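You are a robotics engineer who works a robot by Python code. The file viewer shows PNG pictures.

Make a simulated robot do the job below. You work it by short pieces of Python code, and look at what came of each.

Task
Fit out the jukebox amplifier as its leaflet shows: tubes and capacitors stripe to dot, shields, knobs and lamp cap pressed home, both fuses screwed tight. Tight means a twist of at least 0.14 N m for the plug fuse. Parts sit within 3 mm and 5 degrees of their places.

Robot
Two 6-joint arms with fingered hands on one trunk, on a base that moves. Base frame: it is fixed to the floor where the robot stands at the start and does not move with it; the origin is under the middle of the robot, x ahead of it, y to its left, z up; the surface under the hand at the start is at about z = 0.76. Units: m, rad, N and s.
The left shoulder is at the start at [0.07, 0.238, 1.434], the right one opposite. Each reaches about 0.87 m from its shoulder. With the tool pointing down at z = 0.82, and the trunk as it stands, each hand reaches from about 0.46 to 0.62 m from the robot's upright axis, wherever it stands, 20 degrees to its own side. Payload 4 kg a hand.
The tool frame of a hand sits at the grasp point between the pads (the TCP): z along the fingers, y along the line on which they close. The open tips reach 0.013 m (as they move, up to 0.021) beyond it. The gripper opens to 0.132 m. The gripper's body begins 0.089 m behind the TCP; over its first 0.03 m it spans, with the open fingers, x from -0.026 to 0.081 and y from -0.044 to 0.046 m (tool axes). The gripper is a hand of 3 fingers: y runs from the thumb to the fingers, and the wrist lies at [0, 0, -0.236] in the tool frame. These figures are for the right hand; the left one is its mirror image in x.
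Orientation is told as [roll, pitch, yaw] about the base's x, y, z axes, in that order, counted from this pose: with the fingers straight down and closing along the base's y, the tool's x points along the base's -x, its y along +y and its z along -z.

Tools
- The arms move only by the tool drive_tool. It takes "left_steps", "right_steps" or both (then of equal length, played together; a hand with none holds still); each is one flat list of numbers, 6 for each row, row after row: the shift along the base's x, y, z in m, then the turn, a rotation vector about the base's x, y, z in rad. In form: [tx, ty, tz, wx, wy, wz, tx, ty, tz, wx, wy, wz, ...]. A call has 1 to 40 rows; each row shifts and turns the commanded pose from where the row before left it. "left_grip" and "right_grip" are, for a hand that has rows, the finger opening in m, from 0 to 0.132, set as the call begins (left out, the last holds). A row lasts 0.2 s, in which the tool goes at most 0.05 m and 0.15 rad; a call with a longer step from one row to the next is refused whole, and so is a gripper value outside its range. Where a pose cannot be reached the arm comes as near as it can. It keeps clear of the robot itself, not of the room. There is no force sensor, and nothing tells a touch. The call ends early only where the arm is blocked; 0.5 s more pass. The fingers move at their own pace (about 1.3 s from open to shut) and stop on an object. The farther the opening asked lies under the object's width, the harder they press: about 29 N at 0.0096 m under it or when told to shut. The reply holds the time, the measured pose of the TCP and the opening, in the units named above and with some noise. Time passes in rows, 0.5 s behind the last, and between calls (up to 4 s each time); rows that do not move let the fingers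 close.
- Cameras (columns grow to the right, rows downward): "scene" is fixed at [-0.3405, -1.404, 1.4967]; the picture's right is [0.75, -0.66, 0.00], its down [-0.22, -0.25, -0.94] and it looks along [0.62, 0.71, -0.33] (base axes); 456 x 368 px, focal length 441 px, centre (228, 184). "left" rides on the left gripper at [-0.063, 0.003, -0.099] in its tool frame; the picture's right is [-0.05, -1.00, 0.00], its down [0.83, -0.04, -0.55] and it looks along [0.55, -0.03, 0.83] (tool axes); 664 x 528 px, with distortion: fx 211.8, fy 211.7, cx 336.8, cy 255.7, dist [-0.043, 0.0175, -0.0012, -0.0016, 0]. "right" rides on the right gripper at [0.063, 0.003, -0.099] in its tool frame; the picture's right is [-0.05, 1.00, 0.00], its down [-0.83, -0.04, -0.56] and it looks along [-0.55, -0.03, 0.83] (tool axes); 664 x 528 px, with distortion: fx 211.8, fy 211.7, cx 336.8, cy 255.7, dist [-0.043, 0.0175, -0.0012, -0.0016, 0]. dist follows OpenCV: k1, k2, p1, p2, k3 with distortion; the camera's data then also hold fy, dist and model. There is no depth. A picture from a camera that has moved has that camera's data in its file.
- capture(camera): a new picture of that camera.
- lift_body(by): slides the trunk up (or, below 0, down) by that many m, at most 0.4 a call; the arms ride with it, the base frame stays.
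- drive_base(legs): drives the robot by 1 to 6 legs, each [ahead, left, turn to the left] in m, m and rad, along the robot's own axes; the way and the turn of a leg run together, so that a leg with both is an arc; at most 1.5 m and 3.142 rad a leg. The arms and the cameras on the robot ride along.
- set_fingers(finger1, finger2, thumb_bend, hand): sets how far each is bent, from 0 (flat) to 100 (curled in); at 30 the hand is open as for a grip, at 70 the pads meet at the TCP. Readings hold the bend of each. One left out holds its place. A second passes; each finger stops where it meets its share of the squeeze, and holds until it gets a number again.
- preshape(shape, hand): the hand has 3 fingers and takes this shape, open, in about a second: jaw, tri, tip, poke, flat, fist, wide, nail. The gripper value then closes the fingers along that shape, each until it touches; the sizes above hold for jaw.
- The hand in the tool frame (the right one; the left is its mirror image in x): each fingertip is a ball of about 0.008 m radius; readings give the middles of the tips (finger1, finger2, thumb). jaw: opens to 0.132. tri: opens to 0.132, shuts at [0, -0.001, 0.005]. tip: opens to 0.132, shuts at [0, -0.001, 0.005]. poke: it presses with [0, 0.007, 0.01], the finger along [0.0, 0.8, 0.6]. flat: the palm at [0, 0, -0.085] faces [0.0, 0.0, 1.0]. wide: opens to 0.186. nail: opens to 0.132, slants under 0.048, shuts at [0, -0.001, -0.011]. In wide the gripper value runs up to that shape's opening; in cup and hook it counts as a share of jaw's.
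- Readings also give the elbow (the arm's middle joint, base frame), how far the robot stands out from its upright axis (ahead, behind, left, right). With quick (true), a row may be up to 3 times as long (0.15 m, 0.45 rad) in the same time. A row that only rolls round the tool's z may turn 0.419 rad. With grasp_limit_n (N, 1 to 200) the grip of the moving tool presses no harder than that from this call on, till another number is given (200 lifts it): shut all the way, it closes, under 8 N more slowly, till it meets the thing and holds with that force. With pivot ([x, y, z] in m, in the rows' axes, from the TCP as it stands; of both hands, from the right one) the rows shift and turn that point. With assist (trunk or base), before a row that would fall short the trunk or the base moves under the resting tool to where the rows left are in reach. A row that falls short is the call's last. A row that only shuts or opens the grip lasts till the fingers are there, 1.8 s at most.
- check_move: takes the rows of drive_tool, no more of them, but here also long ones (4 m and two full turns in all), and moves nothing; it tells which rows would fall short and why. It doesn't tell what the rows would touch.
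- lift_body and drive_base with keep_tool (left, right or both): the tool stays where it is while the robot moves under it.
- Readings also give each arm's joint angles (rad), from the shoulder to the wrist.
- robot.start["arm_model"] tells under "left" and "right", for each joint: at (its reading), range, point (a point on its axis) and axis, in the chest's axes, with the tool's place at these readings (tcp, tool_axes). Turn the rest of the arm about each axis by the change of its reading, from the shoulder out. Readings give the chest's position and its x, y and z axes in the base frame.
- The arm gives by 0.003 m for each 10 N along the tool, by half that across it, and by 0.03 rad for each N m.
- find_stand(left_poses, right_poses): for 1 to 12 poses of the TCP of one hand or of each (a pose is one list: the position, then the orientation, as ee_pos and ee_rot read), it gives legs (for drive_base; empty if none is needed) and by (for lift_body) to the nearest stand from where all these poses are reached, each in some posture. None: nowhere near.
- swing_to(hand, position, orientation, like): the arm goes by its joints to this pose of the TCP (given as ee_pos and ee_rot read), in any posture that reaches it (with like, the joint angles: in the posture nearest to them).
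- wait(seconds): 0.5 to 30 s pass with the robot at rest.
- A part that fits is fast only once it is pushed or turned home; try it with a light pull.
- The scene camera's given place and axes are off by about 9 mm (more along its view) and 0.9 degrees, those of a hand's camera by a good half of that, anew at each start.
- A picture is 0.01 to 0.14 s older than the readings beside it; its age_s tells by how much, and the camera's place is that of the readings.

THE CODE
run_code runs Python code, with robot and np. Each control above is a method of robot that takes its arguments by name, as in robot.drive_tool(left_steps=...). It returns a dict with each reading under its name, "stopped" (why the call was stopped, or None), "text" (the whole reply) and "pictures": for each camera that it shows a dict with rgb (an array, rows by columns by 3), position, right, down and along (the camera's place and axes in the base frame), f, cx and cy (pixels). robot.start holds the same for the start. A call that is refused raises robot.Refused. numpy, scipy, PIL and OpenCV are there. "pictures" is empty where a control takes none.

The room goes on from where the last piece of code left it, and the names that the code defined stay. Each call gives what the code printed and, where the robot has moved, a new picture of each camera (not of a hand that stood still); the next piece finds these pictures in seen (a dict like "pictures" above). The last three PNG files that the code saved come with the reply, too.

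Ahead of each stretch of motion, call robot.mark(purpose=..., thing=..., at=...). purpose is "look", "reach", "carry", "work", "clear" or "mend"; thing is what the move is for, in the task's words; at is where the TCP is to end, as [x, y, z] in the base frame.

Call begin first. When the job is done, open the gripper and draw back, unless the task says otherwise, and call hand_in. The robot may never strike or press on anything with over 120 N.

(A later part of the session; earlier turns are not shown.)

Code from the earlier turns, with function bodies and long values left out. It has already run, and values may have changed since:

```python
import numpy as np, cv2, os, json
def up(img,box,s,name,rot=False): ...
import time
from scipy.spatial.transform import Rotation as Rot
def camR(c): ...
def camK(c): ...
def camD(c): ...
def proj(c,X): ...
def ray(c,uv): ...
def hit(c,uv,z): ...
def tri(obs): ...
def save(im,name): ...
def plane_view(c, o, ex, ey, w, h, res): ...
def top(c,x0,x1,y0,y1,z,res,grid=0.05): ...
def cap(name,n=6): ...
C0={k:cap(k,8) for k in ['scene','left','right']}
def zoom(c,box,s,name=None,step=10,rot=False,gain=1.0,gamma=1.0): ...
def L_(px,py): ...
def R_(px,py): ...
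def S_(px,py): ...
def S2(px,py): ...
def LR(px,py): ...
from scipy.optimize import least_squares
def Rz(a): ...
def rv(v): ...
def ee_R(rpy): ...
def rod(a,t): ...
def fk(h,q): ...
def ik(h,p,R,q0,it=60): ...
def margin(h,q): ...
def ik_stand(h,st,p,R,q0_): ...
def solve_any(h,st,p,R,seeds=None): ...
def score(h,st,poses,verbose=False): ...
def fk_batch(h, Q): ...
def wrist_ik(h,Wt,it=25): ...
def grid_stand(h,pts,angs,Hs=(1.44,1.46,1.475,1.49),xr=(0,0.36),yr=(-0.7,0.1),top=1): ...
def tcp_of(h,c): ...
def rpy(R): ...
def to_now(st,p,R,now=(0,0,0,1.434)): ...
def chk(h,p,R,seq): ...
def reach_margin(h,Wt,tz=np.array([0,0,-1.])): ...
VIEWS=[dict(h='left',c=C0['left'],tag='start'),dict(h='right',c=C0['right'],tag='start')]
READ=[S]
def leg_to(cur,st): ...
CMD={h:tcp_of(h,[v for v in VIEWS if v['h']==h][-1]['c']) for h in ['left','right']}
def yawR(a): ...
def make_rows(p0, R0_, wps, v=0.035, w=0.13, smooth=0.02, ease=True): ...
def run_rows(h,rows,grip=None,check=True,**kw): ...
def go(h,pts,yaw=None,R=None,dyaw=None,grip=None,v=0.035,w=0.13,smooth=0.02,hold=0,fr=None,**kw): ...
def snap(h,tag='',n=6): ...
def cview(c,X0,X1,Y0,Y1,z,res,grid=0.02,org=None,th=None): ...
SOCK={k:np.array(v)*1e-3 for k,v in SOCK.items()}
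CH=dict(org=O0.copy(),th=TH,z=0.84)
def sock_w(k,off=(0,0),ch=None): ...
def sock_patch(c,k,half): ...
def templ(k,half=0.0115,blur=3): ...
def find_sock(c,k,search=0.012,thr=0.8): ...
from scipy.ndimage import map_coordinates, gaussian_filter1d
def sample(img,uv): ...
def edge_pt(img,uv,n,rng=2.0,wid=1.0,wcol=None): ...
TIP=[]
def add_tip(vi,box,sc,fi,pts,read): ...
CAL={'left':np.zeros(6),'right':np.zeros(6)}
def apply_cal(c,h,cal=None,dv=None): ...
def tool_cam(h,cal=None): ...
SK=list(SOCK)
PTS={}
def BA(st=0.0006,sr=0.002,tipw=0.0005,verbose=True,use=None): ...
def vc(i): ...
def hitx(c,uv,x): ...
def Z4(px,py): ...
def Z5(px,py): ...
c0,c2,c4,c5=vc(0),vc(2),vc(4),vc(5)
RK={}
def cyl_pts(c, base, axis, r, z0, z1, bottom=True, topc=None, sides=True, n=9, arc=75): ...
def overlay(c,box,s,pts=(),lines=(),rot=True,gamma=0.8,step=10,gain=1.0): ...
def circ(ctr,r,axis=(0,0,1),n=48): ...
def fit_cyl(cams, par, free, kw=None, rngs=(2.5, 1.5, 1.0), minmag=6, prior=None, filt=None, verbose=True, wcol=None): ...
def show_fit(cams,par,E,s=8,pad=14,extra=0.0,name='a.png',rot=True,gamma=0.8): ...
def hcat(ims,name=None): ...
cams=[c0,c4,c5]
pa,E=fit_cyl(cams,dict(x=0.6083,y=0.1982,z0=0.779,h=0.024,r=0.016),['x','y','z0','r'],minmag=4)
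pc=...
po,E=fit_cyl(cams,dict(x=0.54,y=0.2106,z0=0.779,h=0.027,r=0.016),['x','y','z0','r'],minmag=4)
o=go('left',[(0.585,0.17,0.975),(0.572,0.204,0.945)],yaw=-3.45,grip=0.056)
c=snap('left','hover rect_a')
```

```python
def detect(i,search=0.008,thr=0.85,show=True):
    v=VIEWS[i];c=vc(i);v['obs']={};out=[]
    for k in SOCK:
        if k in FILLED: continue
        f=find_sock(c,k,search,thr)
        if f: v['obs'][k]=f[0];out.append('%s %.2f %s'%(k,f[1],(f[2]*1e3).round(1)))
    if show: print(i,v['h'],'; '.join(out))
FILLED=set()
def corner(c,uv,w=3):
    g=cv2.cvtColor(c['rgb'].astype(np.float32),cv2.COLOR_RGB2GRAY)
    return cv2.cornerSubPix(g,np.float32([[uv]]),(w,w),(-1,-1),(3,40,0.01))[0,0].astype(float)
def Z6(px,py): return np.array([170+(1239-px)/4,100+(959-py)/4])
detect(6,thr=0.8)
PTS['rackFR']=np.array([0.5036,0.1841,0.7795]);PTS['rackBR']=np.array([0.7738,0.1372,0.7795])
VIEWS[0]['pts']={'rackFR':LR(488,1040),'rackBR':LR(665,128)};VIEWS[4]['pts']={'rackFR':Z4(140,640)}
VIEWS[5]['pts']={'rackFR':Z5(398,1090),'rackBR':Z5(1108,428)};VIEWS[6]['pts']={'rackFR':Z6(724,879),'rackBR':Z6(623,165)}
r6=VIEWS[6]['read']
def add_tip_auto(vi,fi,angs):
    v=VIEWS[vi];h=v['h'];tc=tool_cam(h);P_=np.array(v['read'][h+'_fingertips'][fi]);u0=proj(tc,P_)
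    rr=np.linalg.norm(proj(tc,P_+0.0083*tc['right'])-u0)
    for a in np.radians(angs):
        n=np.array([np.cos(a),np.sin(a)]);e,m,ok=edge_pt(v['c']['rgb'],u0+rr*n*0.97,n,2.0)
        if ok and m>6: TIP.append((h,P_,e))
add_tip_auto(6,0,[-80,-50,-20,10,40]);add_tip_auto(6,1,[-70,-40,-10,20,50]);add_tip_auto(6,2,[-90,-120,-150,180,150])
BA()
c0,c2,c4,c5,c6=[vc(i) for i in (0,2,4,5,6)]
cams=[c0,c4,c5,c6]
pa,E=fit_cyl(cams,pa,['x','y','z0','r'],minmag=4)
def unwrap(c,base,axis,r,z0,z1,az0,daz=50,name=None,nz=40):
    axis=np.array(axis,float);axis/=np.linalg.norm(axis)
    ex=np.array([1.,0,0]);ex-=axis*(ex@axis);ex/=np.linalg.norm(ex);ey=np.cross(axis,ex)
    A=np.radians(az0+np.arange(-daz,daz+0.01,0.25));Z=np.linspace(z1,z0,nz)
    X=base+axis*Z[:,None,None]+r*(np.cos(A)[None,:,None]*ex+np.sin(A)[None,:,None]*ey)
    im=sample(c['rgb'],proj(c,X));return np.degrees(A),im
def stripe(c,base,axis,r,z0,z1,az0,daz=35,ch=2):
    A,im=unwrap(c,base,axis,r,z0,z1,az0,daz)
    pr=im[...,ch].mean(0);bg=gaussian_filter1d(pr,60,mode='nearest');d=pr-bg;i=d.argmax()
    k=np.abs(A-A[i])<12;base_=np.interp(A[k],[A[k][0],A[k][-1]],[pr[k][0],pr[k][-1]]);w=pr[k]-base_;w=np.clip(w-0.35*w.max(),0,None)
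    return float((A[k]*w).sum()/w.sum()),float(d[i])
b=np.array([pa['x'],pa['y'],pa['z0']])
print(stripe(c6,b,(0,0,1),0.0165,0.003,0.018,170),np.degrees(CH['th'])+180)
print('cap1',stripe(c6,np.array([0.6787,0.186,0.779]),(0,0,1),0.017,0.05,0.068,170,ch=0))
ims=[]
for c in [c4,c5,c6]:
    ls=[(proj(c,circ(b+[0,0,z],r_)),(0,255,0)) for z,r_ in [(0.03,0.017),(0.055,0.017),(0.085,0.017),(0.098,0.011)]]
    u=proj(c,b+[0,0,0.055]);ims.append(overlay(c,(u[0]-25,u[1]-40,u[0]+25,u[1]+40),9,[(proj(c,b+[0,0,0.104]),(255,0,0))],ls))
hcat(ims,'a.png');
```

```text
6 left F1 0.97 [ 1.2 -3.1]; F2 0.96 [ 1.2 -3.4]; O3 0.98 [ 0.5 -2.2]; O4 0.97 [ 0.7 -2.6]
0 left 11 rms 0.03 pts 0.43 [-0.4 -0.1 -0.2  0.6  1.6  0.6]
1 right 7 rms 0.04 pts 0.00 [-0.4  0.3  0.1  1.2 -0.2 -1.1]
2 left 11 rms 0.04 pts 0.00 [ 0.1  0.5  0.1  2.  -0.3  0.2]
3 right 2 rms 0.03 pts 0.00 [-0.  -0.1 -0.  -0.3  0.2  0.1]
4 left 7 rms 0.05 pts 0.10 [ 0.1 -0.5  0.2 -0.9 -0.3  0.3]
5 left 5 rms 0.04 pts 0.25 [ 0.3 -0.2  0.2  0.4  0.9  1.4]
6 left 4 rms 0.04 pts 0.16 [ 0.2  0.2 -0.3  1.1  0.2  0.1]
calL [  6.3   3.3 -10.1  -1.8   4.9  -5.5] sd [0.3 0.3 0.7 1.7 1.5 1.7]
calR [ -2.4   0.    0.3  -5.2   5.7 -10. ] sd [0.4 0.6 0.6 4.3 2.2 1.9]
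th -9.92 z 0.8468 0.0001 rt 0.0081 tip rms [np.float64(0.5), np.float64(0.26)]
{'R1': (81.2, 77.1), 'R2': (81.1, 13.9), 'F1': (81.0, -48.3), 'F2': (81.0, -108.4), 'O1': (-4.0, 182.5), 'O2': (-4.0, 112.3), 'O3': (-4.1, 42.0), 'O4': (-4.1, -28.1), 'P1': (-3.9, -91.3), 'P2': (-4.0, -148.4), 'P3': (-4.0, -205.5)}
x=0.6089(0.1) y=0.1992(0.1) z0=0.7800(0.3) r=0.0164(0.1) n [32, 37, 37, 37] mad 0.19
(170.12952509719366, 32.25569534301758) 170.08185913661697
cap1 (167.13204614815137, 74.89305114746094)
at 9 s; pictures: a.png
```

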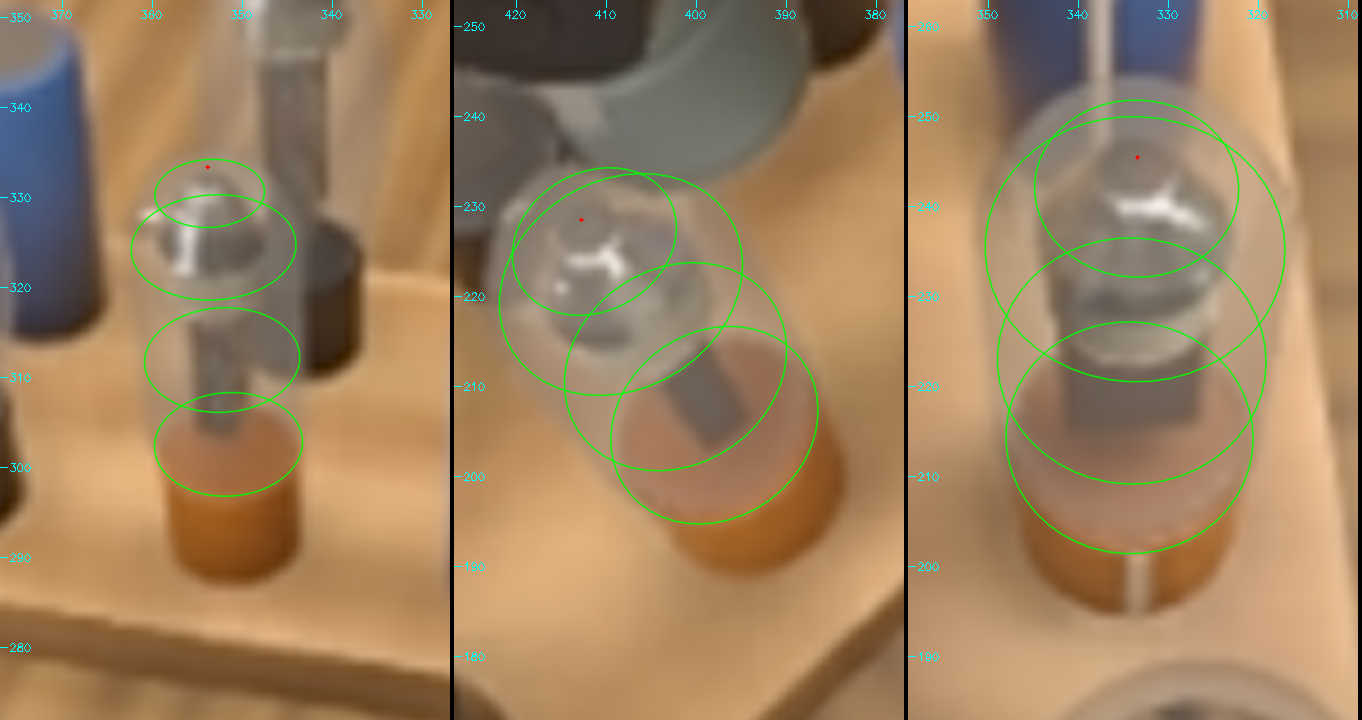

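```python
CMD['left']=(CMD['left'][0]+[-0.0005,0.0013,0.0017],CMD['left'][1])
def true_tcp(i):
    v=VIEWS[i];p,R=tcp_of(v['h'],v['c']);dv=v.get('dv',np.zeros(6));return p+dv[:3],rv(dv[3:])@R
def grip_y(r,rt=0.008):
    # y of a round part's axis in the tool frame, once gripped
    a=r+rt;b=np.sqrt(a*a-0.012**2);return (a-b)/2-0.0006
yawA=CH['th']+np.pi-np.radians(20)
RA=yawR(yawA)
g=np.array([pa['x'],pa['y'],pa['z0']+0.083])-RA@[0,grip_y(0.0177),0]
print(g)
o=go('left',[g+[0,0,0.045],g],R=RA,grip=0.05,v=0.025,fr=[1,1],smooth=0.015)
c=snap('left','pre rect_a');print(o['left_fingertips'],o['left_bend'])
def part_in_tool(i,par,free=('x','y'),**kw):
    # fit part's base in view i, give it in the tool frame
    c=vc(i);pp,E=fit_cyl([c],par,list(free),verbose=False,**kw);p,R=true_tcp(i)
    t=R.T@(np.array([pp['x'],pp['y'],pp['z0']])-p);return pp,E,t
pp,E,t=part_in_tool(len(VIEWS)-1,pa,minmag=4);print(pp,(t*1e3).round(1))
show_fit([vc(-1)],pp,E,extra=0.08,name='a.png',s=6,pad=50);
```

```text
[0.60936481 0.19992788 0.86296863]
t=10.9 stopped=None w=0.0504 cmd [0.6094 0.1999 0.863 ] [0.     0.     2.6194]
   view 7 cam-cmd mm [-1.8  1.6 -0.4] mrad [-1.3  7.2 -2.1] | read-cmd mm [-2.5  2.  -0.6]
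[[-0.0116, 0.0334, 0.0047], [0.0125, 0.0332, 0.0053], [-0.0004, -0.0342, 0.0044]] [55.0, 55.0, 54.0]
{'x': np.float64(0.6094348675909733), 'y': np.float64(0.199869387209057), 'z0': np.float64(0.7799686296473176), 'h': 0.024, 'r': np.float64(0.016421805306149583)} [ 2.9  0.1 82.6]
at 11 s; pictures: scene, left, a.png
```

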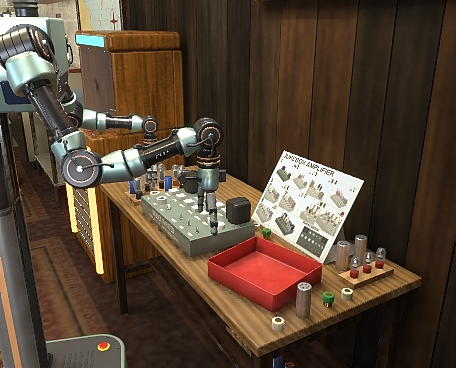

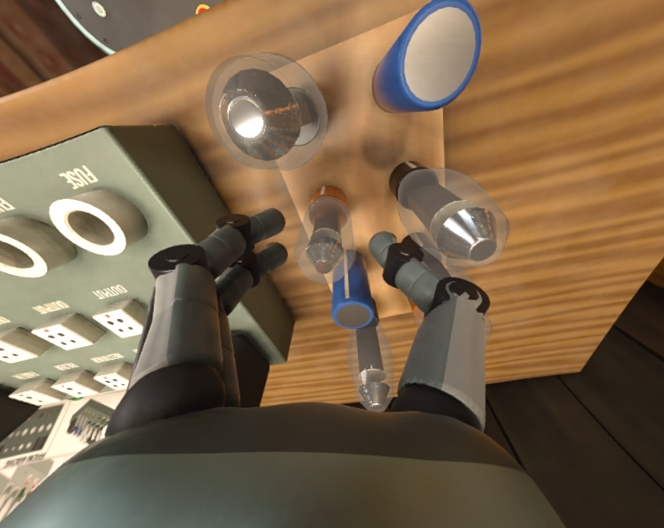

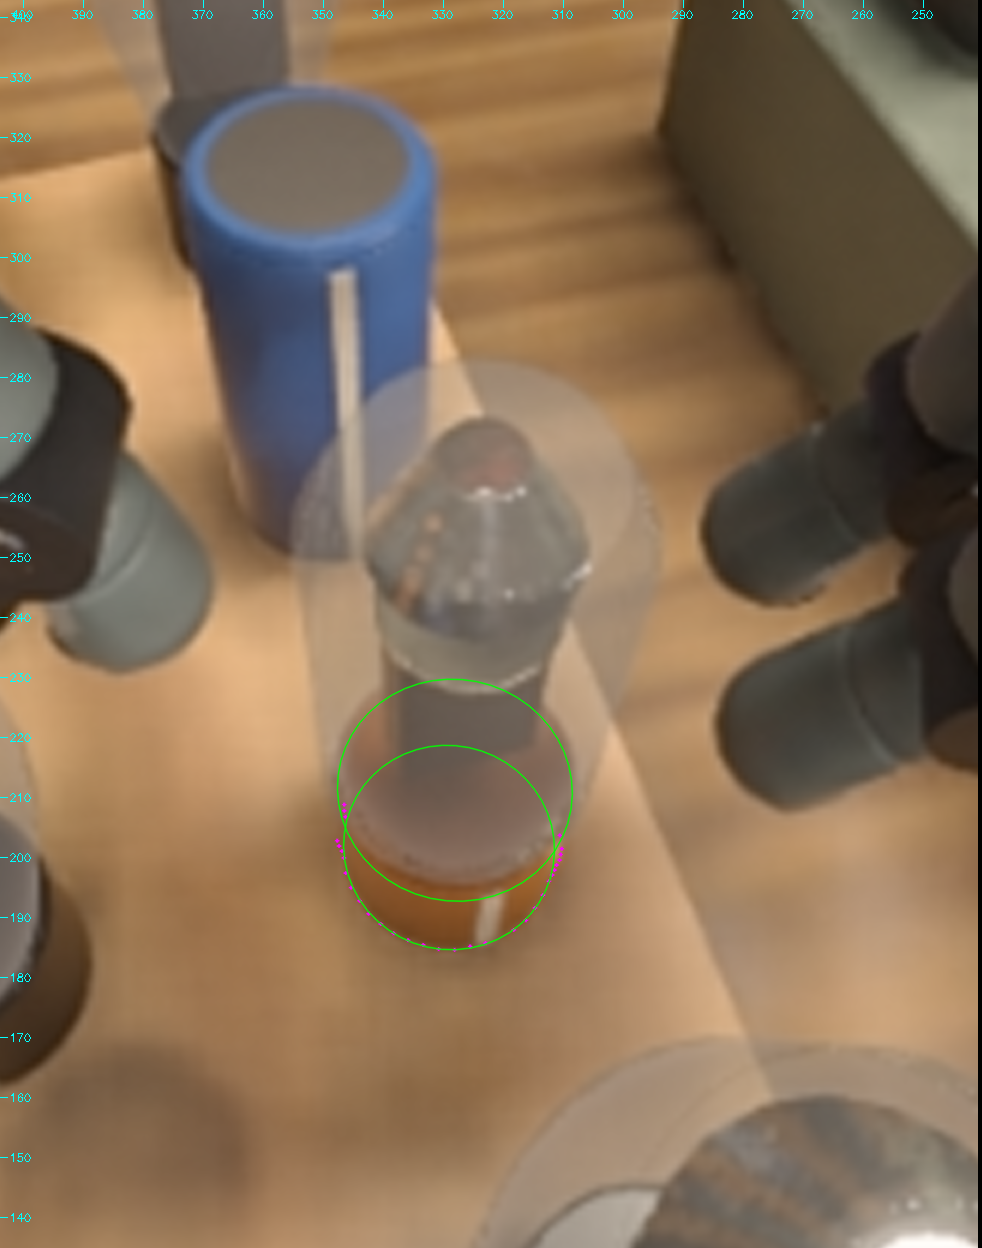

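```python
def nudge(h,dp,dr=(0,0,0),n=1,hold=0,grip=None,**kw):
    rows=np.tile(np.r_[dp,dr]/n,(n,1))
    if hold: rows=np.r_[rows,np.zeros((hold,6))]
    return run_rows(h,rows,grip,check=False,**kw)
def to_true(i,p,R):
    pt,Rt=true_tcp(i);return np.array(p)-pt,Rot.from_matrix(R@Rt.T).as_rotvec()
g2=np.array([pp['x'],pp['y'],pa['z0']+0.083])-RA@[0,grip_y(0.0177),0]
dp,dr=to_true(-1,g2,RA);print(dp*1e3,dr*1e3)
o=nudge('left',dp,dr)
c=snap('left','pre rect_a 2')
pp,E,t=part_in_tool(-1,pa,minmag=4);print(pp,(t*1e3).round(1),[np.round(a*1e3,1) for a in to_true(-1,g2,RA)])
```

```text
[ 2.32177456 -0.86592949  0.42940656] [ 1.31286178 -7.16047162  2.10080111]
t=11.6 stopped=None w=0.0504 cmd [0.6117 0.1991 0.8634] [-0.0047  0.0056  2.6215]
   view 8 cam-cmd mm [-0.4  1.2 -0.2] mrad [ 0.5  0.8 -3.7] | read-cmd mm [ 0.   1.6 -1.3]
{'x': np.float64(0.609706375242638), 'y': np.float64(0.1996391671296581), 'z0': np.float64(0.7799686296473176), 'h': 0.024, 'r': np.float64(0.016421805306149583)} [-1.5  1.7 83.2] [array([-1.4,  0.4, -0.2]), array([-1.8,  6.4,  1.6])]
at 12 s; pictures: scene, left
```

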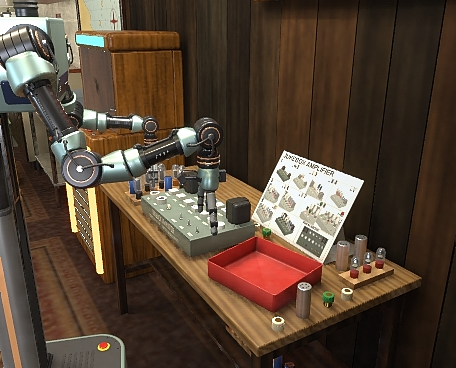

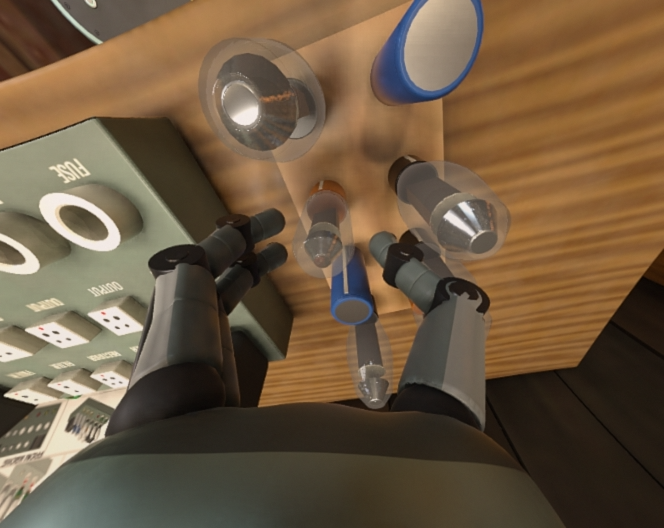

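```python
dp,dr=to_true(-1,g2,RA)
o=nudge('left',dp*[0.9,0.9,0],dr*[0.9,0.9,0],hold=1)
c=snap('left','pre rect_a 3')
pp,E,t=part_in_tool(-1,pa,minmag=4);print(pp,(t*1e3).round(1),[np.round(a*1e3,1) for a in to_true(-1,g2,RA)])
for r_ in READ[-3:]: print(r_['left_joint angles'],r_['chest position'],r_['left_ee_pos'],r_['left_ee_rot'])
```

```text
t=12.0 stopped=None w=0.0504 cmd [0.6104 0.1994 0.8634] [-5.0000e-04  1.3000e-03  2.6215e+00]
   view 9 cam-cmd mm [ 1.   0.9 -0.1] mrad [ 1.7 -4.9 -3.6] | read-cmd mm [ 1.3  1.4 -1.3]
{'x': np.float64(0.609621913408521), 'y': np.float64(0.19930222471737494), 'z0': np.float64(0.7799686296473176), 'h': 0.024, 'r': np.float64(0.016421805306149583)} [-1.4  2.1 83.3] [array([-1.5,  0.3, -0.3]), array([-1.4,  6.3,  1.5])]
[-0.052, 0.543, 0.0, 1.51, 0.55, -1.468, -1.637] [0.0578, 0.0082, 1.4336] [0.6069, 0.2019, 0.8624] [0.005, -0.006, 2.617]
[-0.047, 0.541, 0.0, 1.508, 0.539, -1.461, -1.637] [0.0577, 0.0082, 1.4336] [0.6117, 0.2007, 0.8621] [-0.003, 0.007, 2.615]
[-0.047, 0.541, 0.0, 1.506, 0.539, -1.461, -1.637] [0.0577, 0.0083, 1.4336] [0.6117, 0.2008, 0.8621] [-0.003, 0.007, 2.615]
at 12 s; pictures: scene
```

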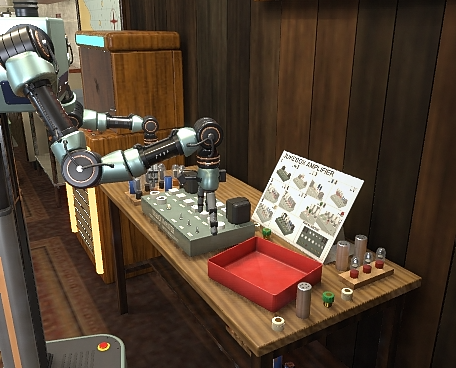

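```python
def chest(o): return np.array(o['chest position']),np.array(o['chest axes']).T
print(READ[-1]['chest axes'])
Rc=Rz(-0.4905);pc_=np.array([0.0578,0.0083,1.4336])
prev=None
for i in range(4,len(VIEWS)):
    v=VIEWS[i];qm=np.array(v['read']['left_joint angles'])
    p,R=v['cmd']
    if i<7: p=p+[-0.0005,0.0013,0.0017]
    qc,e=ik('left',Rc.T@(p-pc_),Rc.T@R,qm)
    pt,Rt=true_tcp(i);qt,e=ik('left',Rc.T@(pt-pc_),Rc.T@Rt,qm)
    k=[0,1,3,4,5,6]
    print(i,'meas-cmd',((qm-qc)[k]*1e3).round(1),'cam-cmd',((qt-qc)[k]*1e3).round(1),'dq cmd',None if prev is None else ((qc-prev)[k]*1e3).round(1));prev=qc
```

```text
[[0.8821, -0.4711, -0.0021], [0.4711, 0.8821, -0.0002], [0.002, -0.0008, 1.0]]
4 meas-cmd [-11.2   0.6  31.9  -4.  -15.5  -0.1] cam-cmd [ 1.6 -0.2  1.9 -4.  -4.2  3.2] dq cmd None
5 meas-cmd [-16.9  15.1  21.9  16.7   7.    6.4] cam-cmd [-4.7  4.1  2.7  4.2  5.9 -2.1] dq cmd [-305.4  395.5  373.   412.3  -55.4 -939.4]
6 meas-cmd [-8.3 11.7  6.7 13.   9.   7.3] cam-cmd [ 3.3 -1.6 -3.8  2.8 -2.2 -0.2] dq cmd [-418.5  410.3  116.2  369.7  371.  -711.9]
7 meas-cmd [-13.3  10.   16.1  14.9   1.    4.7] cam-cmd [-2.8  4.4 -1.3  8.9 -2.2 -3.5] dq cmd [ 173.  -232.2 -377.3 -209.   113.  -459.4]
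8 meas-cmd [-11.9  10.7  14.9  11.1   4.8   2.4] cam-cmd [-2.1  2.6 -0.   2.7  1.1 -3.8] dq cmd [ 3.5 -2.7 -0.9 -7.2  3.2  2.3]
9 meas-cmd [-11.    8.7  13.3   5.1   8.3   3.1] cam-cmd [-1.1  1.2  0.2 -2.3  4.6 -3.2] dq cmd [-0.8  1.9 -0.3  6.  -3.5 -0.7]
at 12 s; pictures: none, as the robot has not moved
```

```python
o=robot.wait(seconds=1.0);READ.append(o);print(o['clock'],o['left_joint angles'])
c=snap('left','pre rect_a 4',3)
pp,E,t=part_in_tool(-1,pa,minmag=4);print(pp,(t*1e3).round(1),[np.round(a*1e3,1) for a in to_true(-1,g2,RA)])
```

```text
13.0 [-0.047, 0.541, 0.0, 1.508, 0.539, -1.461, -1.637]
   view 10 cam-cmd mm [ 1.   0.9 -0.1] mrad [ 1.7 -4.9 -3.6] | read-cmd mm [ 1.4  1.5 -1.2]
{'x': np.float64(0.609682512256569), 'y': np.float64(0.1993727189231395), 'z0': np.float64(0.7799686296473176), 'h': 0.024, 'r': np.float64(0.016421805306149583)} [-1.4  2.  83.3] [array([-1.5,  0.3, -0.3]), array([-1.5,  6.3,  1.5])]
at 13 s; pictures: scene
```

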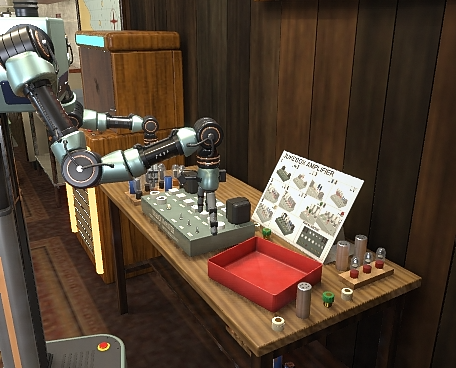

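```python
o=nudge('left',[-0.0013,0.0003,0]);print(o['left_joint angles'])
c=snap('left','pre rect_a 5',4)
pp,E,t=part_in_tool(-1,pa,minmag=4);print(pp,(t*1e3).round(1),[np.round(a*1e3,1) for a in to_true(-1,g2,RA)])
```

```text
t=13.7 stopped=None w=0.0504 cmd [0.6091 0.1997 0.8634] [-5.0000e-04  1.3000e-03  2.6215e+00]
[-0.056, 0.543, 0.0, 1.511, 0.541, -1.457, -1.635]
   view 11 cam-cmd mm [ 0.6  0.3 -1.2] mrad [ 1.2 -4.8 -3.7] | read-cmd mm [ 0.3  0.8 -1.2]
{'x': np.float64(0.6100157922838487), 'y': np.float64(0.19818383090270988), 'z0': np.float64(0.7799686296473176), 'h': 0.024, 'r': np.float64(0.016421805306149583)} [ 0.8  1.8 82.3] [array([0.2, 0.6, 0.7]), array([-1. ,  6.2,  1.6])]
at 14 s; pictures: scene
```

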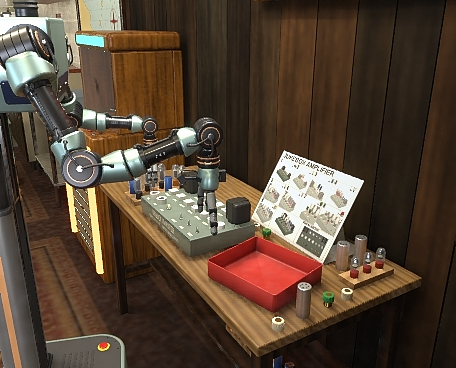

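```python
def ch2w(X,Y,z): p=CH['org']+Rz(CH['th'])@[X,Y,0];return np.array([p[0],p[1],z])
def w2ch(p): q=(np.asarray(p)-CH['org'])@Rz(CH['th']);return q
# chassis top height: best agreement of label patches between views
def ortho(c,X,Y,z,hx,hy,res=0.0003):
    Rc=Rz(CH['th']);return plane_view(c,ch2w(X+hx,Y+hy,z),-Rc[:,1],-Rc[:,0],2*hy+res*0.5,2*hx+res*0.5,res)
for z in np.arange(0.824,0.838,0.001):
    a=ortho(vc(4),-0.032,0.112,z,0.008,0.02)[...,0];b_=ortho(vc(5),-0.032,0.112,z,0.008,0.02)[...,0];a2=ortho(vc(4),0.053,0.014,z,0.008,0.022)[...,0];b2=ortho(vc(5),0.053,0.014,z,0.008,0.022)[...,0]
    print(round(z,3),np.corrcoef(a.ravel(),b_.ravel())[0,1].round(3),np.corrcoef(a2.ravel(),b2.ravel())[0,1].round(3))
save(cview(vc(2),-0.15,0.15,-0.26,0.26,0.831,0.0004,th=CH['th']),'a.png')
save(cview(vc(5),-0.15,0.15,-0.1,0.42,0.831,0.0004,th=CH['th']),'b.png')
```

```text
0.824 -0.204 0.144
0.825 -0.164 0.262
0.826 -0.128 0.301
0.827 -0.049 0.305
0.828 0.118 0.395
0.829 0.355 0.633
0.83 0.567 0.895
0.831 0.651 0.973
0.832 0.583 0.807
0.833 0.443 0.564
0.834 0.345 0.429
0.835 0.329 0.425
0.836 0.339 0.45
0.837 0.307 0.424
0.838 0.219 0.351
at 14 s; pictures: a.png, b.png
```

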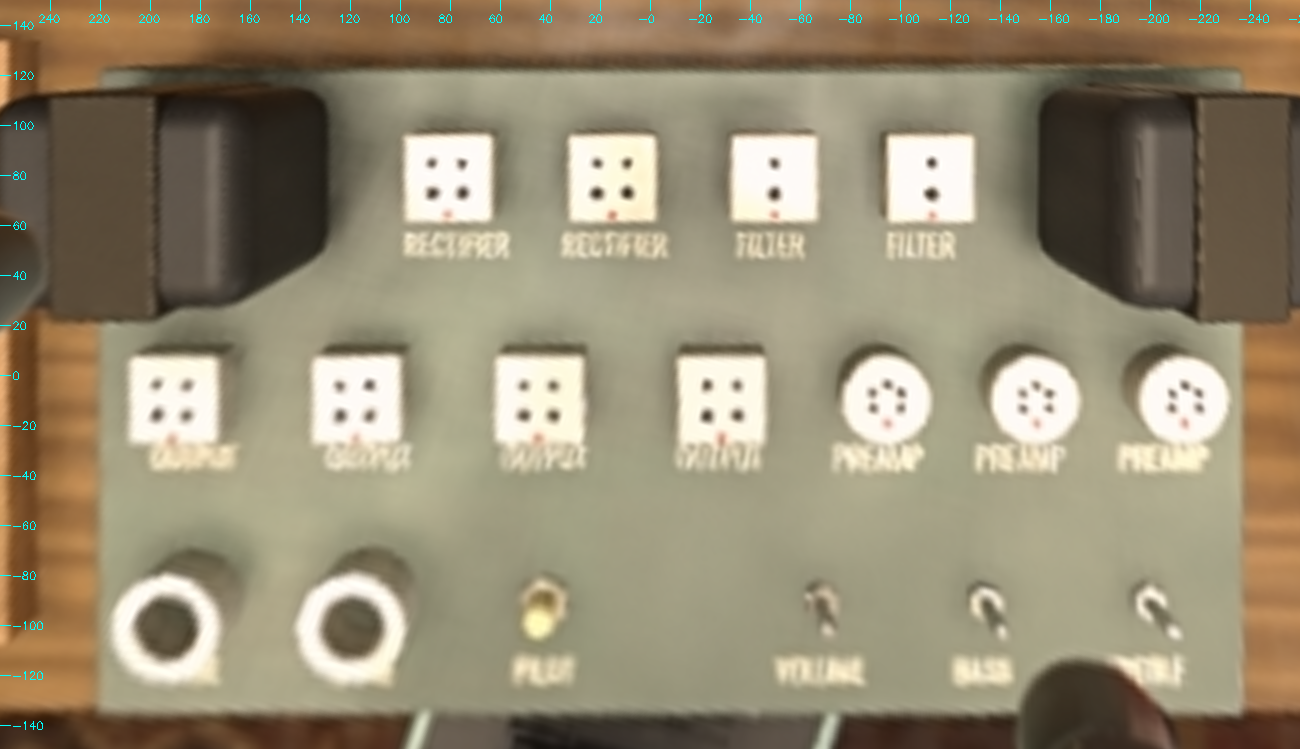

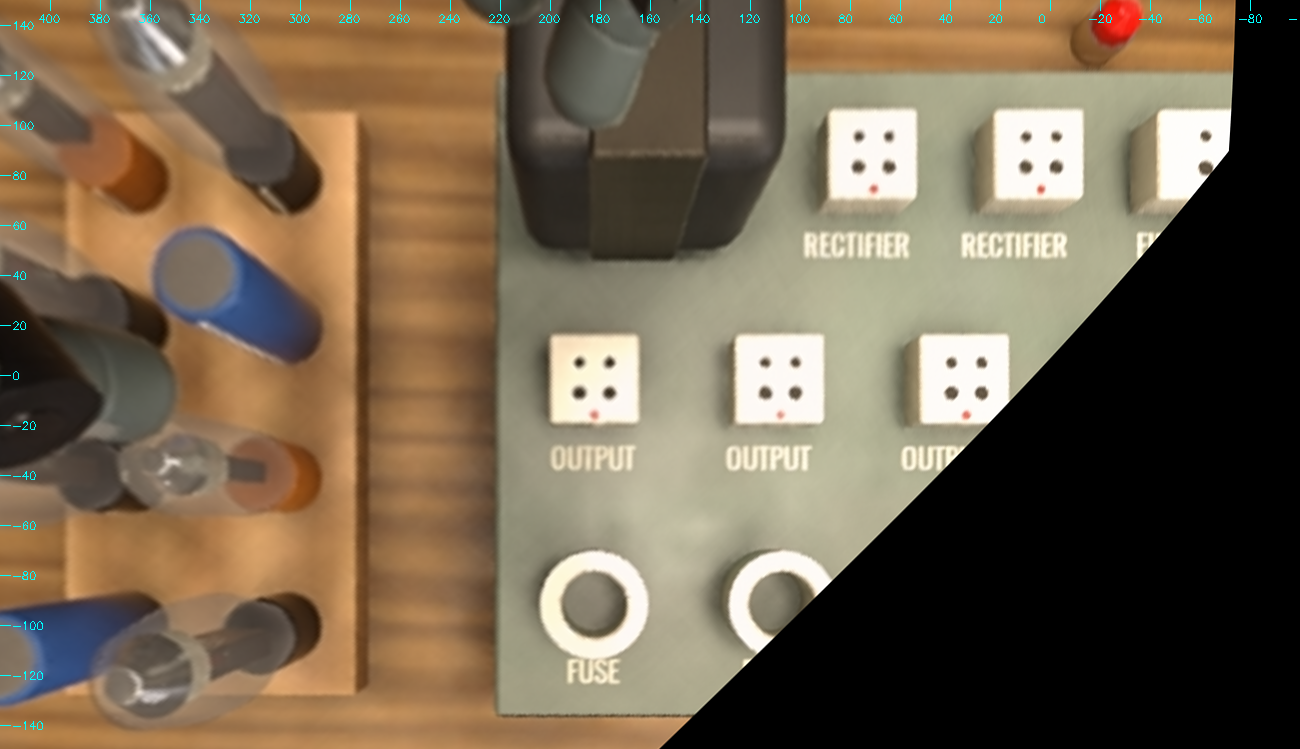

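```python
ZT=0.831;LRES=0.0003
LAB={'lR1':('RECT',52,77),'lR2':('RECT',52,14),'lF1':('FILT',52,-48),'lF2':('FILT',52,-108.4),'lO1':('OUT',-33,182.5),'lO2':('OUT',-33,112.3),'lO3':('OUT',-33,42),'lO4':('OUT',-33,-28),
 'lP1':('PRE',-33,-91.3),'lP2':('PRE',-33,-148.4),'lP3':('PRE',-33,-205.5),'lU1':('FUSE',-118,182.5),'lU2':('FUSE',-118,112.3),'lPI':('PIL',-118,42),'lV':('VOL',-118,-68),'lB':('BASS',-118,-133),'lT':('TREB',-118,-198)}
TPL={}
def mk_tpl(name,i,key,hy,hx=0.0075):
    _,X,Y=LAB[key];TPL[name]=ortho(vc(i),X*1e-3,Y*1e-3,ZT,round(hx/LRES)*LRES,round(hy/LRES)*LRES)[...,0].astype(np.float32)
for n_,i,k,hy in [('RECT',4,'lR2',0.024),('FILT',4,'lF1',0.0165),('OUT',5,'lO1',0.0195),('PRE',1,'lP3',0.021),('FUSE',6,'lU1',0.0135),('PIL',4,'lPI',0.015),('VOL',4,'lV',0.021),('BASS',1,'lB',0.015),('TREB',1,'lT',0.0195)]: mk_tpl(n_,i,k,hy)
u=np.arange(-75,76)*LRES;rr=np.hypot(*np.meshgrid(u,u));TPL['RING']=cv2.GaussianBlur(((rr<0.0198)&(rr>0.0118)).astype(np.float32),(0,0),2)
LM={k:v[0] for k,v in LAB.items()};LM['U1']='RING';LM['U2']='RING'
for k,(n_,X,Y) in LAB.items(): PTS[k]=ch2w(X*1e-3,Y*1e-3,ZT)
PTS['U1']=ch2w(-0.0915,0.1825,0.854);PTS['U2']=ch2w(-0.0915,0.1123,0.854)
def find_lm(c,k,search=0.005,thr=0.8):
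    P_=PTS[k];uv=proj(c,P_);T=TPL[LM[k]]
    if not(np.all(np.isfinite(uv)) and 8<uv[0]<656 and 8<uv[1]<520): return None
    d=P_-c['position'];dist=np.linalg.norm(d)
    if -d[2]/dist<0.35 or (d@c['along'])/dist<0.35: return None
    ns=int(search/LRES);hx=(T.shape[0]-1)/2*LRES;hy=(T.shape[1]-1)/2*LRES;X,Y,_=w2ch(P_)
    cs=proj(c,np.array([ch2w(X+a*hx,Y+b*hy,P_[2]) for a in(-1,1) for b in(-1,1)]))
    if not(np.all(cs>2) and np.all(cs<[661,525])): return None
    pa=ortho(c,X,Y,P_[2],hx+ns*LRES,hy+ns*LRES)[...,0].astype(np.float32)
    sg=0.45*dist/212/LRES
    m=cv2.matchTemplate(cv2.GaussianBlur(pa,(0,0),1.0),cv2.GaussianBlur(T,(0,0),max(1,sg*0.7)),cv2.TM_CCOEFF_NORMED);iy,ix=np.unravel_index(m.argmax(),m.shape)
    if m.max()<thr or min(ix,iy)<1 or ix>=m.shape[1]-1 or iy>=m.shape[0]-1: return None
    fx=0.5*(m[iy,ix-1]-m[iy,ix+1])/(m[iy,ix-1]-2*m[iy,ix]+m[iy,ix+1]);fy=0.5*(m[iy-1,ix]-m[iy+1,ix])/(m[iy-1,ix]-2*m[iy,ix]+m[iy+1,ix])
    off=np.array([(ns-iy-fy)*LRES,(ns-ix-fx)*LRES])
    return proj(c,ch2w(X+off[0],Y+off[1],P_[2])),float(m.max()),off
def detect(i,search=0.006,thr=0.88,show=True,thl=0.85):
    v=VIEWS[i];c=vc(i);v['obs']={};out=[];v.setdefault('pts',{})
    for k in SOCK:
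        if k in FILLED: continue
        f=find_sock(c,k,search,thr)
        if f: v['obs'][k]=f[0];out.append('%s %.2f'%(k,f[1]))
    for k in LM:
        v['pts'].pop(k,None)
        if k in FILLED: continue
        f=find_lm(c,k,search,thl)
        if f: v['pts'][k]=f[0];out.append('%s %.2f'%(k,f[1]))
    if show: print(i,v['h'],'; '.join(out))
for i in range(len(VIEWS)): detect(i,thr=0.8)
hcat([np.repeat(np.clip(TPL[k],0,255)[...,None],3,2).astype(np.uint8) for k in TPL],'a.png');
```

```text
0 left R1 0.96; R2 0.96; F1 0.96; F2 0.95; O1 0.97; O2 0.98; O3 0.98; O4 0.97; P1 0.84; P2 0.83; P3 0.82; lR2 0.94; lF1 0.92; lF2 0.92; lO2 0.89; lO3 0.87; lO4 0.88; lP1 0.97; lP2 0.97; lP3 0.98; lV 0.95; lB 0.96; lT 0.95
1 right F2 0.98; O1 0.95; O2 0.97; O3 0.97; P1 0.96; P2 0.95; P3 0.93; lF2 0.89; lO1 0.86; lO2 0.88; lO3 0.89; lO4 0.87; lP1 0.98; lP2 0.98; lP3 1.00; lPI 0.94; lV 0.98; lB 0.99; lT 0.99
2 left R1 0.98; R2 0.99; F1 0.98; F2 0.99; O1 0.97; O2 0.97; O3 0.99; O4 0.98; P1 0.92; P2 0.96; P3 0.94; lR1 0.95; lR2 0.93; lF1 0.94; lF2 0.94; lP3 0.85; lPI 0.93; lV 0.94; lB 0.95; U2 0.87
3 right P2 0.90; P3 0.92; lF2 0.92; lP2 0.96; lP3 0.96; lB 0.99; lT 0.97
4 left R1 0.99; R2 0.99; F1 0.98; O1 0.99; O2 0.99; O3 0.99; O4 0.98; lR1 0.97; lR2 0.99; lF1 0.99; lO1 0.86; lO3 0.90; lO4 0.92; lPI 0.99; lV 0.99; U2 0.86
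5 left R1 0.98; R2 0.97; O1 0.99; O2 0.99; O3 0.97; lR1 0.98; lR2 0.98; lO1 0.99; lO2 0.95; U1 0.87
6 left F1 0.97; F2 0.96; O3 0.98; O4 0.97; lR2 0.92; lF1 0.91; lF2 0.90; lO2 0.90; lO3 0.89; lO4 0.92; lU1 0.99; lU2 0.98; lPI 0.96; U1 0.91; U2 0.90
7 left R2 0.87; O2 0.99; O3 0.98; lR2 0.91; lO2 0.91; lO3 0.88; lU1 0.98
8 left R2 0.95; O2 0.98; O3 0.98; lR2 0.91; lO2 0.91; lO3 0.87; lU1 0.98
9 left R2 0.94; O2 0.98; O3 0.98; lR2 0.91; lO2 0.91; lO3 0.87; lU1 0.98
10 left R2 0.94; O2 0.98; O3 0.97; lR2 0.91; lO2 0.91; lO3 0.87; lU1 0.98
11 left R2 0.95; O2 0.99; O3 0.97; lR2 0.91; lO2 0.91; lO3 0.89; lU1 0.98
at 14 s; pictures: a.png
```

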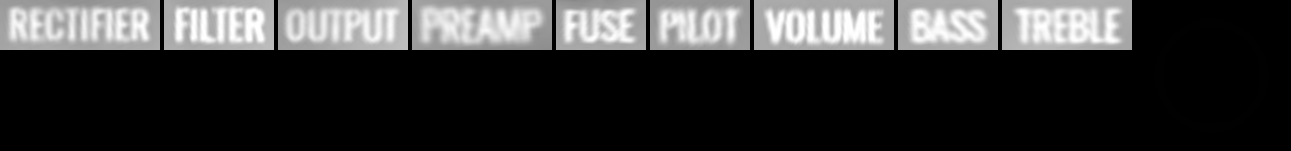

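```python
from scipy.sparse import lil_matrix
def BA(st=0.0006,sr=0.0015,tipw=0.0005,verbose=True,use=None):
    idx=[i for i,v in enumerate(VIEWS) if (v.get('obs') or v.get('pts')) and not v.get('skip') and (use is None or i in use)]
    PK=list(PTS);lab=np.array([k in LAB for k in PK]);P0=np.array([PTS[k] for k in PK])
    x0=np.r_[CAL['left'],CAL['right'],np.ravel([sock_w(k)[:2] for k in SK]),CH['z'],ZT,0.008,P0.ravel(),np.ravel([VIEWS[i].get('dv',np.zeros(6)) for i in idx])]
    n1=12+2*len(SK);n2=n1+3+3*len(PK);S0=x0[12:n1].copy()
    pre=[]
    for i in idx:
        v=VIEWS[i];ks=list(v.get('obs',{}));kp=list(v.get('pts',{}))
        pre.append((np.array([SK.index(k) for k in ks]+[len(SK)+PK.index(k) for k in kp]),np.array([v['obs'][k] for k in ks]+[v['pts'][k] for k in kp]),np.array([0.12]*len(ks)+[0.25 if k in LM else 0.4 for k in kp])[:,None]))
    TT={h:(np.array([t[1] for t in TIP if t[0]==h]),ray(dict(C0[h],right=np.eye(3)[0],down=np.eye(3)[1],along=np.eye(3)[2]),np.array([t[2] for t in TIP if t[0]==h]))) for h in CAL}
    def f(x,parts=False):
        cal={'left':x[:6],'right':x[6:12]};z,zt,rt=x[n1:n1+3];Pp=x[n1+3:n2].reshape(-1,3)
        W=np.r_[np.c_[x[12:n1].reshape(-1,2),np.full(len(SK),z)],Pp]
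        res=[];pv=[]
        for j,i in enumerate(idx):
            v=VIEWS[i];dv=x[n2+6*j:n2+6*j+6];c=apply_cal(v['c'],v['h'],cal[v['h']],dv)
            ii,uv,sg=pre[j];e=proj(c,W[ii])-uv;res.append((e/sg).ravel())
            res.append(dv/np.r_[[st]*3,[sr]*3]);pv.append((i,e,dv))
        tr=[]
        for h in cal:
            c=tool_cam(h,cal[h]);d=TT[h][1]@camR(c).T;w=TT[h][0]-c['position']
            e=np.linalg.norm(np.cross(w,d),axis=1)-rt;tr.append(e);res.append(e/tipw)
            res.append(cal[h]/np.r_[[0.005]*3,[0.009]*3])
        res+=[[(rt-0.008)/0.0005],(Pp[lab,2]-zt)/0.0001,(Pp-P0).ravel()/0.01,(x[12:n1]-S0)/0.01]
        if parts: return W,pv,tr,rt
        return np.concatenate(res)
    o=least_squares(f,x0,loss='soft_l1',x_scale=0.001,max_nfev=15)
    x=o.x;W,pv,tr,rt=f(x,True)
    sd=np.sqrt(np.diag(np.linalg.pinv(o.jac.T@o.jac)))
    CAL['left']=x[:6].copy();CAL['right']=x[6:12].copy();PTS.update({k:W[len(SK)+j].copy() for j,k in enumerate(PK)})
    d=W[[SK.index(k) for k in ['O1','O2','O3','O4','P1','P2','P3']],:2];u=np.linalg.svd(d-d.mean(0))[2][0];u*=np.sign(u[1])
    CH['th']=np.arctan2(-u[0],u[1]);CH['z']=x[n1];CH['dzP']=0;globals()['ZT']=x[n1+1]
    for j,k in enumerate(SK): SOCK[k]=(Rz(-CH['th'])@(W[j]-CH['org']))[:2]
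    for i,e,dv in pv:
        VIEWS[i]['dv']=dv.copy()
        if verbose: print(i,VIEWS[i]['h'],len(e),'rms %.2f'%np.sqrt((e**2).mean()),(dv*1e3).round(1))
    print('calL',(x[:6]*1e3).round(1),'sd',(sd[:6]*1e3).round(1));print('calR',(x[6:12]*1e3).round(1),'sd',(sd[6:12]*1e3).round(1))
    print('th',np.degrees(CH['th']).round(2),'z',CH['z'].round(4),ZT.round(4),'rt',rt.round(4),'tip rms',[(t.std()*1e3).round(2) for t in tr])
    print({k:tuple(float(a) for a in (v*1e3).round(1)) for k,v in SOCK.items()})
VIEWS[9]['skip']=VIEWS[10]['skip']=True
t0=time.time();BA();print(time.time()-t0)
print({k:(w2ch(PTS[k])*1e3).round(1).tolist() for k in ['U1','U2','rackFR','rackBR','lV','lB','lT','lPI']})
def depth_pts(c,uv):
    X=hit(c,uv,0.761);q=w2ch(X);ok=(q[:,0]>-0.14)&(q[:,0]<0.4)&(q[:,1]<0.6)
    X2=hit(c,uv,0.780);q=w2ch(X2);m=(q[:,0]>-0.142)&(q[:,0]<0.137)&(q[:,1]>0.292)&(q[:,1]<0.42);X[m]=X2[m];ok|=m
    X2=hit(c,uv,ZT);q=w2ch(X2);m=(q[:,0]>-0.138)&(q[:,0]<0.124)&(q[:,1]>-0.238)&(q[:,1]<0.223);X[m]=X2[m];ok|=m
    return X,ok&(ray(c,uv)[:,2]<-0.3)
def odo(i,j):
    a,b=vc(i),VIEWS[j]['c'];g=lambda c:cv2.cvtColor(np.clip(c['rgb'],0,255).astype(np.uint8),cv2.COLOR_RGB2GRAY)
    p0=cv2.goodFeaturesToTrack(g(a),600,0.01,6);p1,st_,_=cv2.calcOpticalFlowPyrLK(g(a),g(b),p0,None,winSize=(13,13),maxLevel=2)
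    p0=p0[:,0].astype(float);p1=p1[:,0].astype(float);X,ok=depth_pts(a,p0);ok&=st_[:,0]>0
    ok&=~((p0[:,1]>200)&(p0[:,0]>100)&(p0[:,0]<510)&((p0[:,0]<290)|(p0[:,0]>365)))&(p0[:,1]<390)
    h=VIEWS[i]['h'];dv0=VIEWS[i].get('dv',np.zeros(6))
    o=least_squares(lambda d:(proj(apply_cal(VIEWS[i]['c'],h,None,dv0+d),X[ok])-p1[ok]).ravel()/0.15,np.zeros(6),loss='cauchy',x_scale=0.001)
    return o.x,int(ok.sum()),np.median(np.abs(o.fun))*0.15
for i,j in [(7,8),(8,9),(9,10),(10,11)]:
    d,n,e=odo(i,j);print(i,j,(d*1e3).round(2),n,round(e,2),'cmd',((VIEWS[j]['cmd'][0]-VIEWS[i]['cmd'][0])*1e3).round(2),(Rot.from_matrix(VIEWS[j]['cmd'][1]@VIEWS[i]['cmd'][1].T).as_rotvec()*1e3).round(1))
```

```text
0 left 25 rms 0.14 [-0.6 -0.2 -0.3  0.6  1.5  0.6]
1 right 19 rms 0.09 [-0.5  0.2  0.1  1.2 -0.3 -1. ]
2 left 20 rms 0.10 [-0.1  0.5  0.2  2.  -0.2  0.2]
3 right 7 rms 0.07 [-0.2 -0.3  0.  -0.3  0.1  0.1]
4 left 17 rms 0.22 [ 0.  -0.4  0.2 -0.7 -0.3  0.1]
5 left 12 rms 0.26 [ 0.4 -0.1  0.3  0.4  0.8  1.3]
6 left 17 rms 0.26 [ 0.3  0.  -0.2  1.1  0.3  0.3]
7 left 7 rms 0.06 [-0.4 -0.5  0.1  0.2  0.2  0. ]
8 left 7 rms 0.03 [-0.4 -0.4 -0.1  0.   0.  -0.2]
11 left 7 rms 0.04 [-0.7  0.8 -0.2  0.   0.1  0. ]
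calL [  6.3   3.3 -10.5  -1.6   4.9  -5.4] sd [0.2 0.3 0.6 0.9 1.1 1.2]
calR [ -2.5   0.1   0.   -5.4   5.8 -10. ] sd [0.4 0.4 0.6 2.3 1.7 1.5]
th -9.93 z 0.8471 0.8311 rt 0.0081 tip rms [np.float64(0.5), np.float64(0.28)]
{'R1': (81.1, 77.0), 'R2': (81.0, 13.8), 'F1': (81.0, -48.3), 'F2': (81.0, -108.5), 'O1': (-4.0, 182.4), 'O2': (-4.1, 112.2), 'O3': (-4.2, 41.9), 'O4': (-4.2, -28.2), 'P1': (-4.0, -91.4), 'P2': (-4.1, -148.6), 'P3': (-4.1, -205.7)}
6.845855236053467
{'U1': [-89.9, 183.3, 853.0], 'U2': [-89.6, 112.6, 851.8], 'rackFR': [-140.4, 295.5, 778.2], 'rackBR': [134.6, 294.5, 779.7], 'lV': [-117.9, -67.9, 831.1], 'lB': [-117.9, -132.9, 831.1], 'lT': [-117.9, -198.1, 831.1], 'lPI': [-118.1, 42.2, 831.2]}
7 8 [  3.95  -1.2    0.94   4.08 -14.31  -0.05] 141 0.32 cmd [ 2.32 -0.87  0.43] [ 1.3 -7.2  2.1]
8 9 [ 0.19  0.51  0.19  0.05  0.37 -0.16] 145 0.09 cmd [-1.3   0.36  0.  ] [-1.6  5.8  0. ]
9 10 [ 0.    0.02  0.08  0.13 -0.25 -0.05] 150 0.06 cmd [0. 0. 0.] [0. 0. 0.]
10 11 [-2.25  1.01 -1.14 -0.57  0.75  0.38] 147 0.31 cmd [-1.3  0.3  0. ] [0. 0. 0.]
at 14 s; pictures: none, as the robot has not moved
```

```python
def jac(h,q,Rb):
    x,Rr,pts,axs=fk(h,q);k=[0,1,3,4,5,6]
    return np.r_[Rb@np.cross(axs,x-pts).T,Rb@axs.T][:,k]
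J=jac('left',np.array(READ[-1]['left_joint angles']),Rc)
print(J.round(2))
for i,j in [(7,8),(8,9),(10,11)]:
    d,n,e=odo(i,j);cm=np.r_[VIEWS[j]['cmd'][0]-VIEWS[i]['cmd'][0],Rot.from_matrix(VIEWS[j]['cmd'][1]@VIEWS[i]['cmd'][1].T).as_rotvec()]
    print(i,j,'act',(np.linalg.solve(J,d)*1e3).round(1),'cmd',(np.linalg.solve(J,cm)*1e3).round(1))
print('descent per mm',np.linalg.solve(J,[0,0,-1,0,0,0]).round(2))
for i in [4,5,6,7,8,11]:
    v=VIEWS[i];p,R=v['cmd']
    if i<7: p=p+[-0.0005,0.0013,0.0017]
    pt,Rt=true_tcp(i);e=np.r_[pt-p,Rot.from_matrix(Rt@R.T).as_rotvec()]
    print(i,(e*1e3).round(1),'wrist',((pt-0.236*Rt[:,2]-p+0.236*R[:,2])*1e3).round(1),(np.linalg.solve(jac('left',np.array(v['read']['left_joint angles']),Rc),e)*1e3).round(1))
```

```text
[[ 0.5   0.27  0.15 -0.1   0.21  0.  ]
 [-0.27  0.48 -0.27 -0.21 -0.1   0.  ]
 [ 0.33  0.19  0.27 -0.    0.   -0.  ]
 [-0.47  0.88 -0.43 -0.89 -0.44 -0.01]
 [-0.88 -0.47 -0.74  0.44 -0.9   0.  ]
 [ 0.   -0.05 -0.52  0.1  -0.    1.  ]]
7 8 act [  4.5  -4.6   1.2 -14.9   5.7   1.9] cmd [ 3.6 -2.8 -0.8 -7.3  3.1  2.3]
8 9 act [ 0.1  1.6 -0.5  1.7 -0.1 -0.5] cmd [-0.9  2.  -0.3  6.  -3.4 -0.7]
10 11 act [-7.9  2.1  3.9  3.   4.1  2.2] cmd [-4.8  1.4  4.9  1.3  0.6  2.5]
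descent per mm [ 0.69 -1.73 -3.38 -1.55  2.26 -1.66]
4 [ 0.3  0.8  1.4  3.7 -1.1  4.2] wrist [ 0.  -0.1  1.4] [ 1.4 -0.2  2.3 -4.2 -4.4  2.8]
5 [ 0.1  1.  -0.5 -1.7 -3.  -3.8] wrist [-0.6  1.4 -0.5] [-4.5  4.8  2.5  4.8  6.  -2. ]
6 [ 0.2 -0.5 -0.1 -1.9  3.6  2.9] wrist [ 1.  -0.1 -0.1] [ 3.9 -2.2 -3.7  2.5 -3.1 -0. ]
7 [-2.2  1.  -0.3 -1.1  7.3 -2.1] wrist [-0.5  1.3 -0.3] [-3.2  3.2  0.4  7.5 -3.3 -2.4]
8 [-0.8  0.8 -0.3  0.5  0.8 -3.8] wrist [-0.6  0.7 -0.3] [-3.   1.8  1.4  1.8  0.7 -3.2]
11 [-0.1  1.2 -1.3  1.3 -4.7 -3.7] wrist [-1.3  0.9 -1.3] [-4.6  0.7  0.1 -2.4  8.1 -3.3]
at 14 s; pictures: none, as the robot has not moved
```

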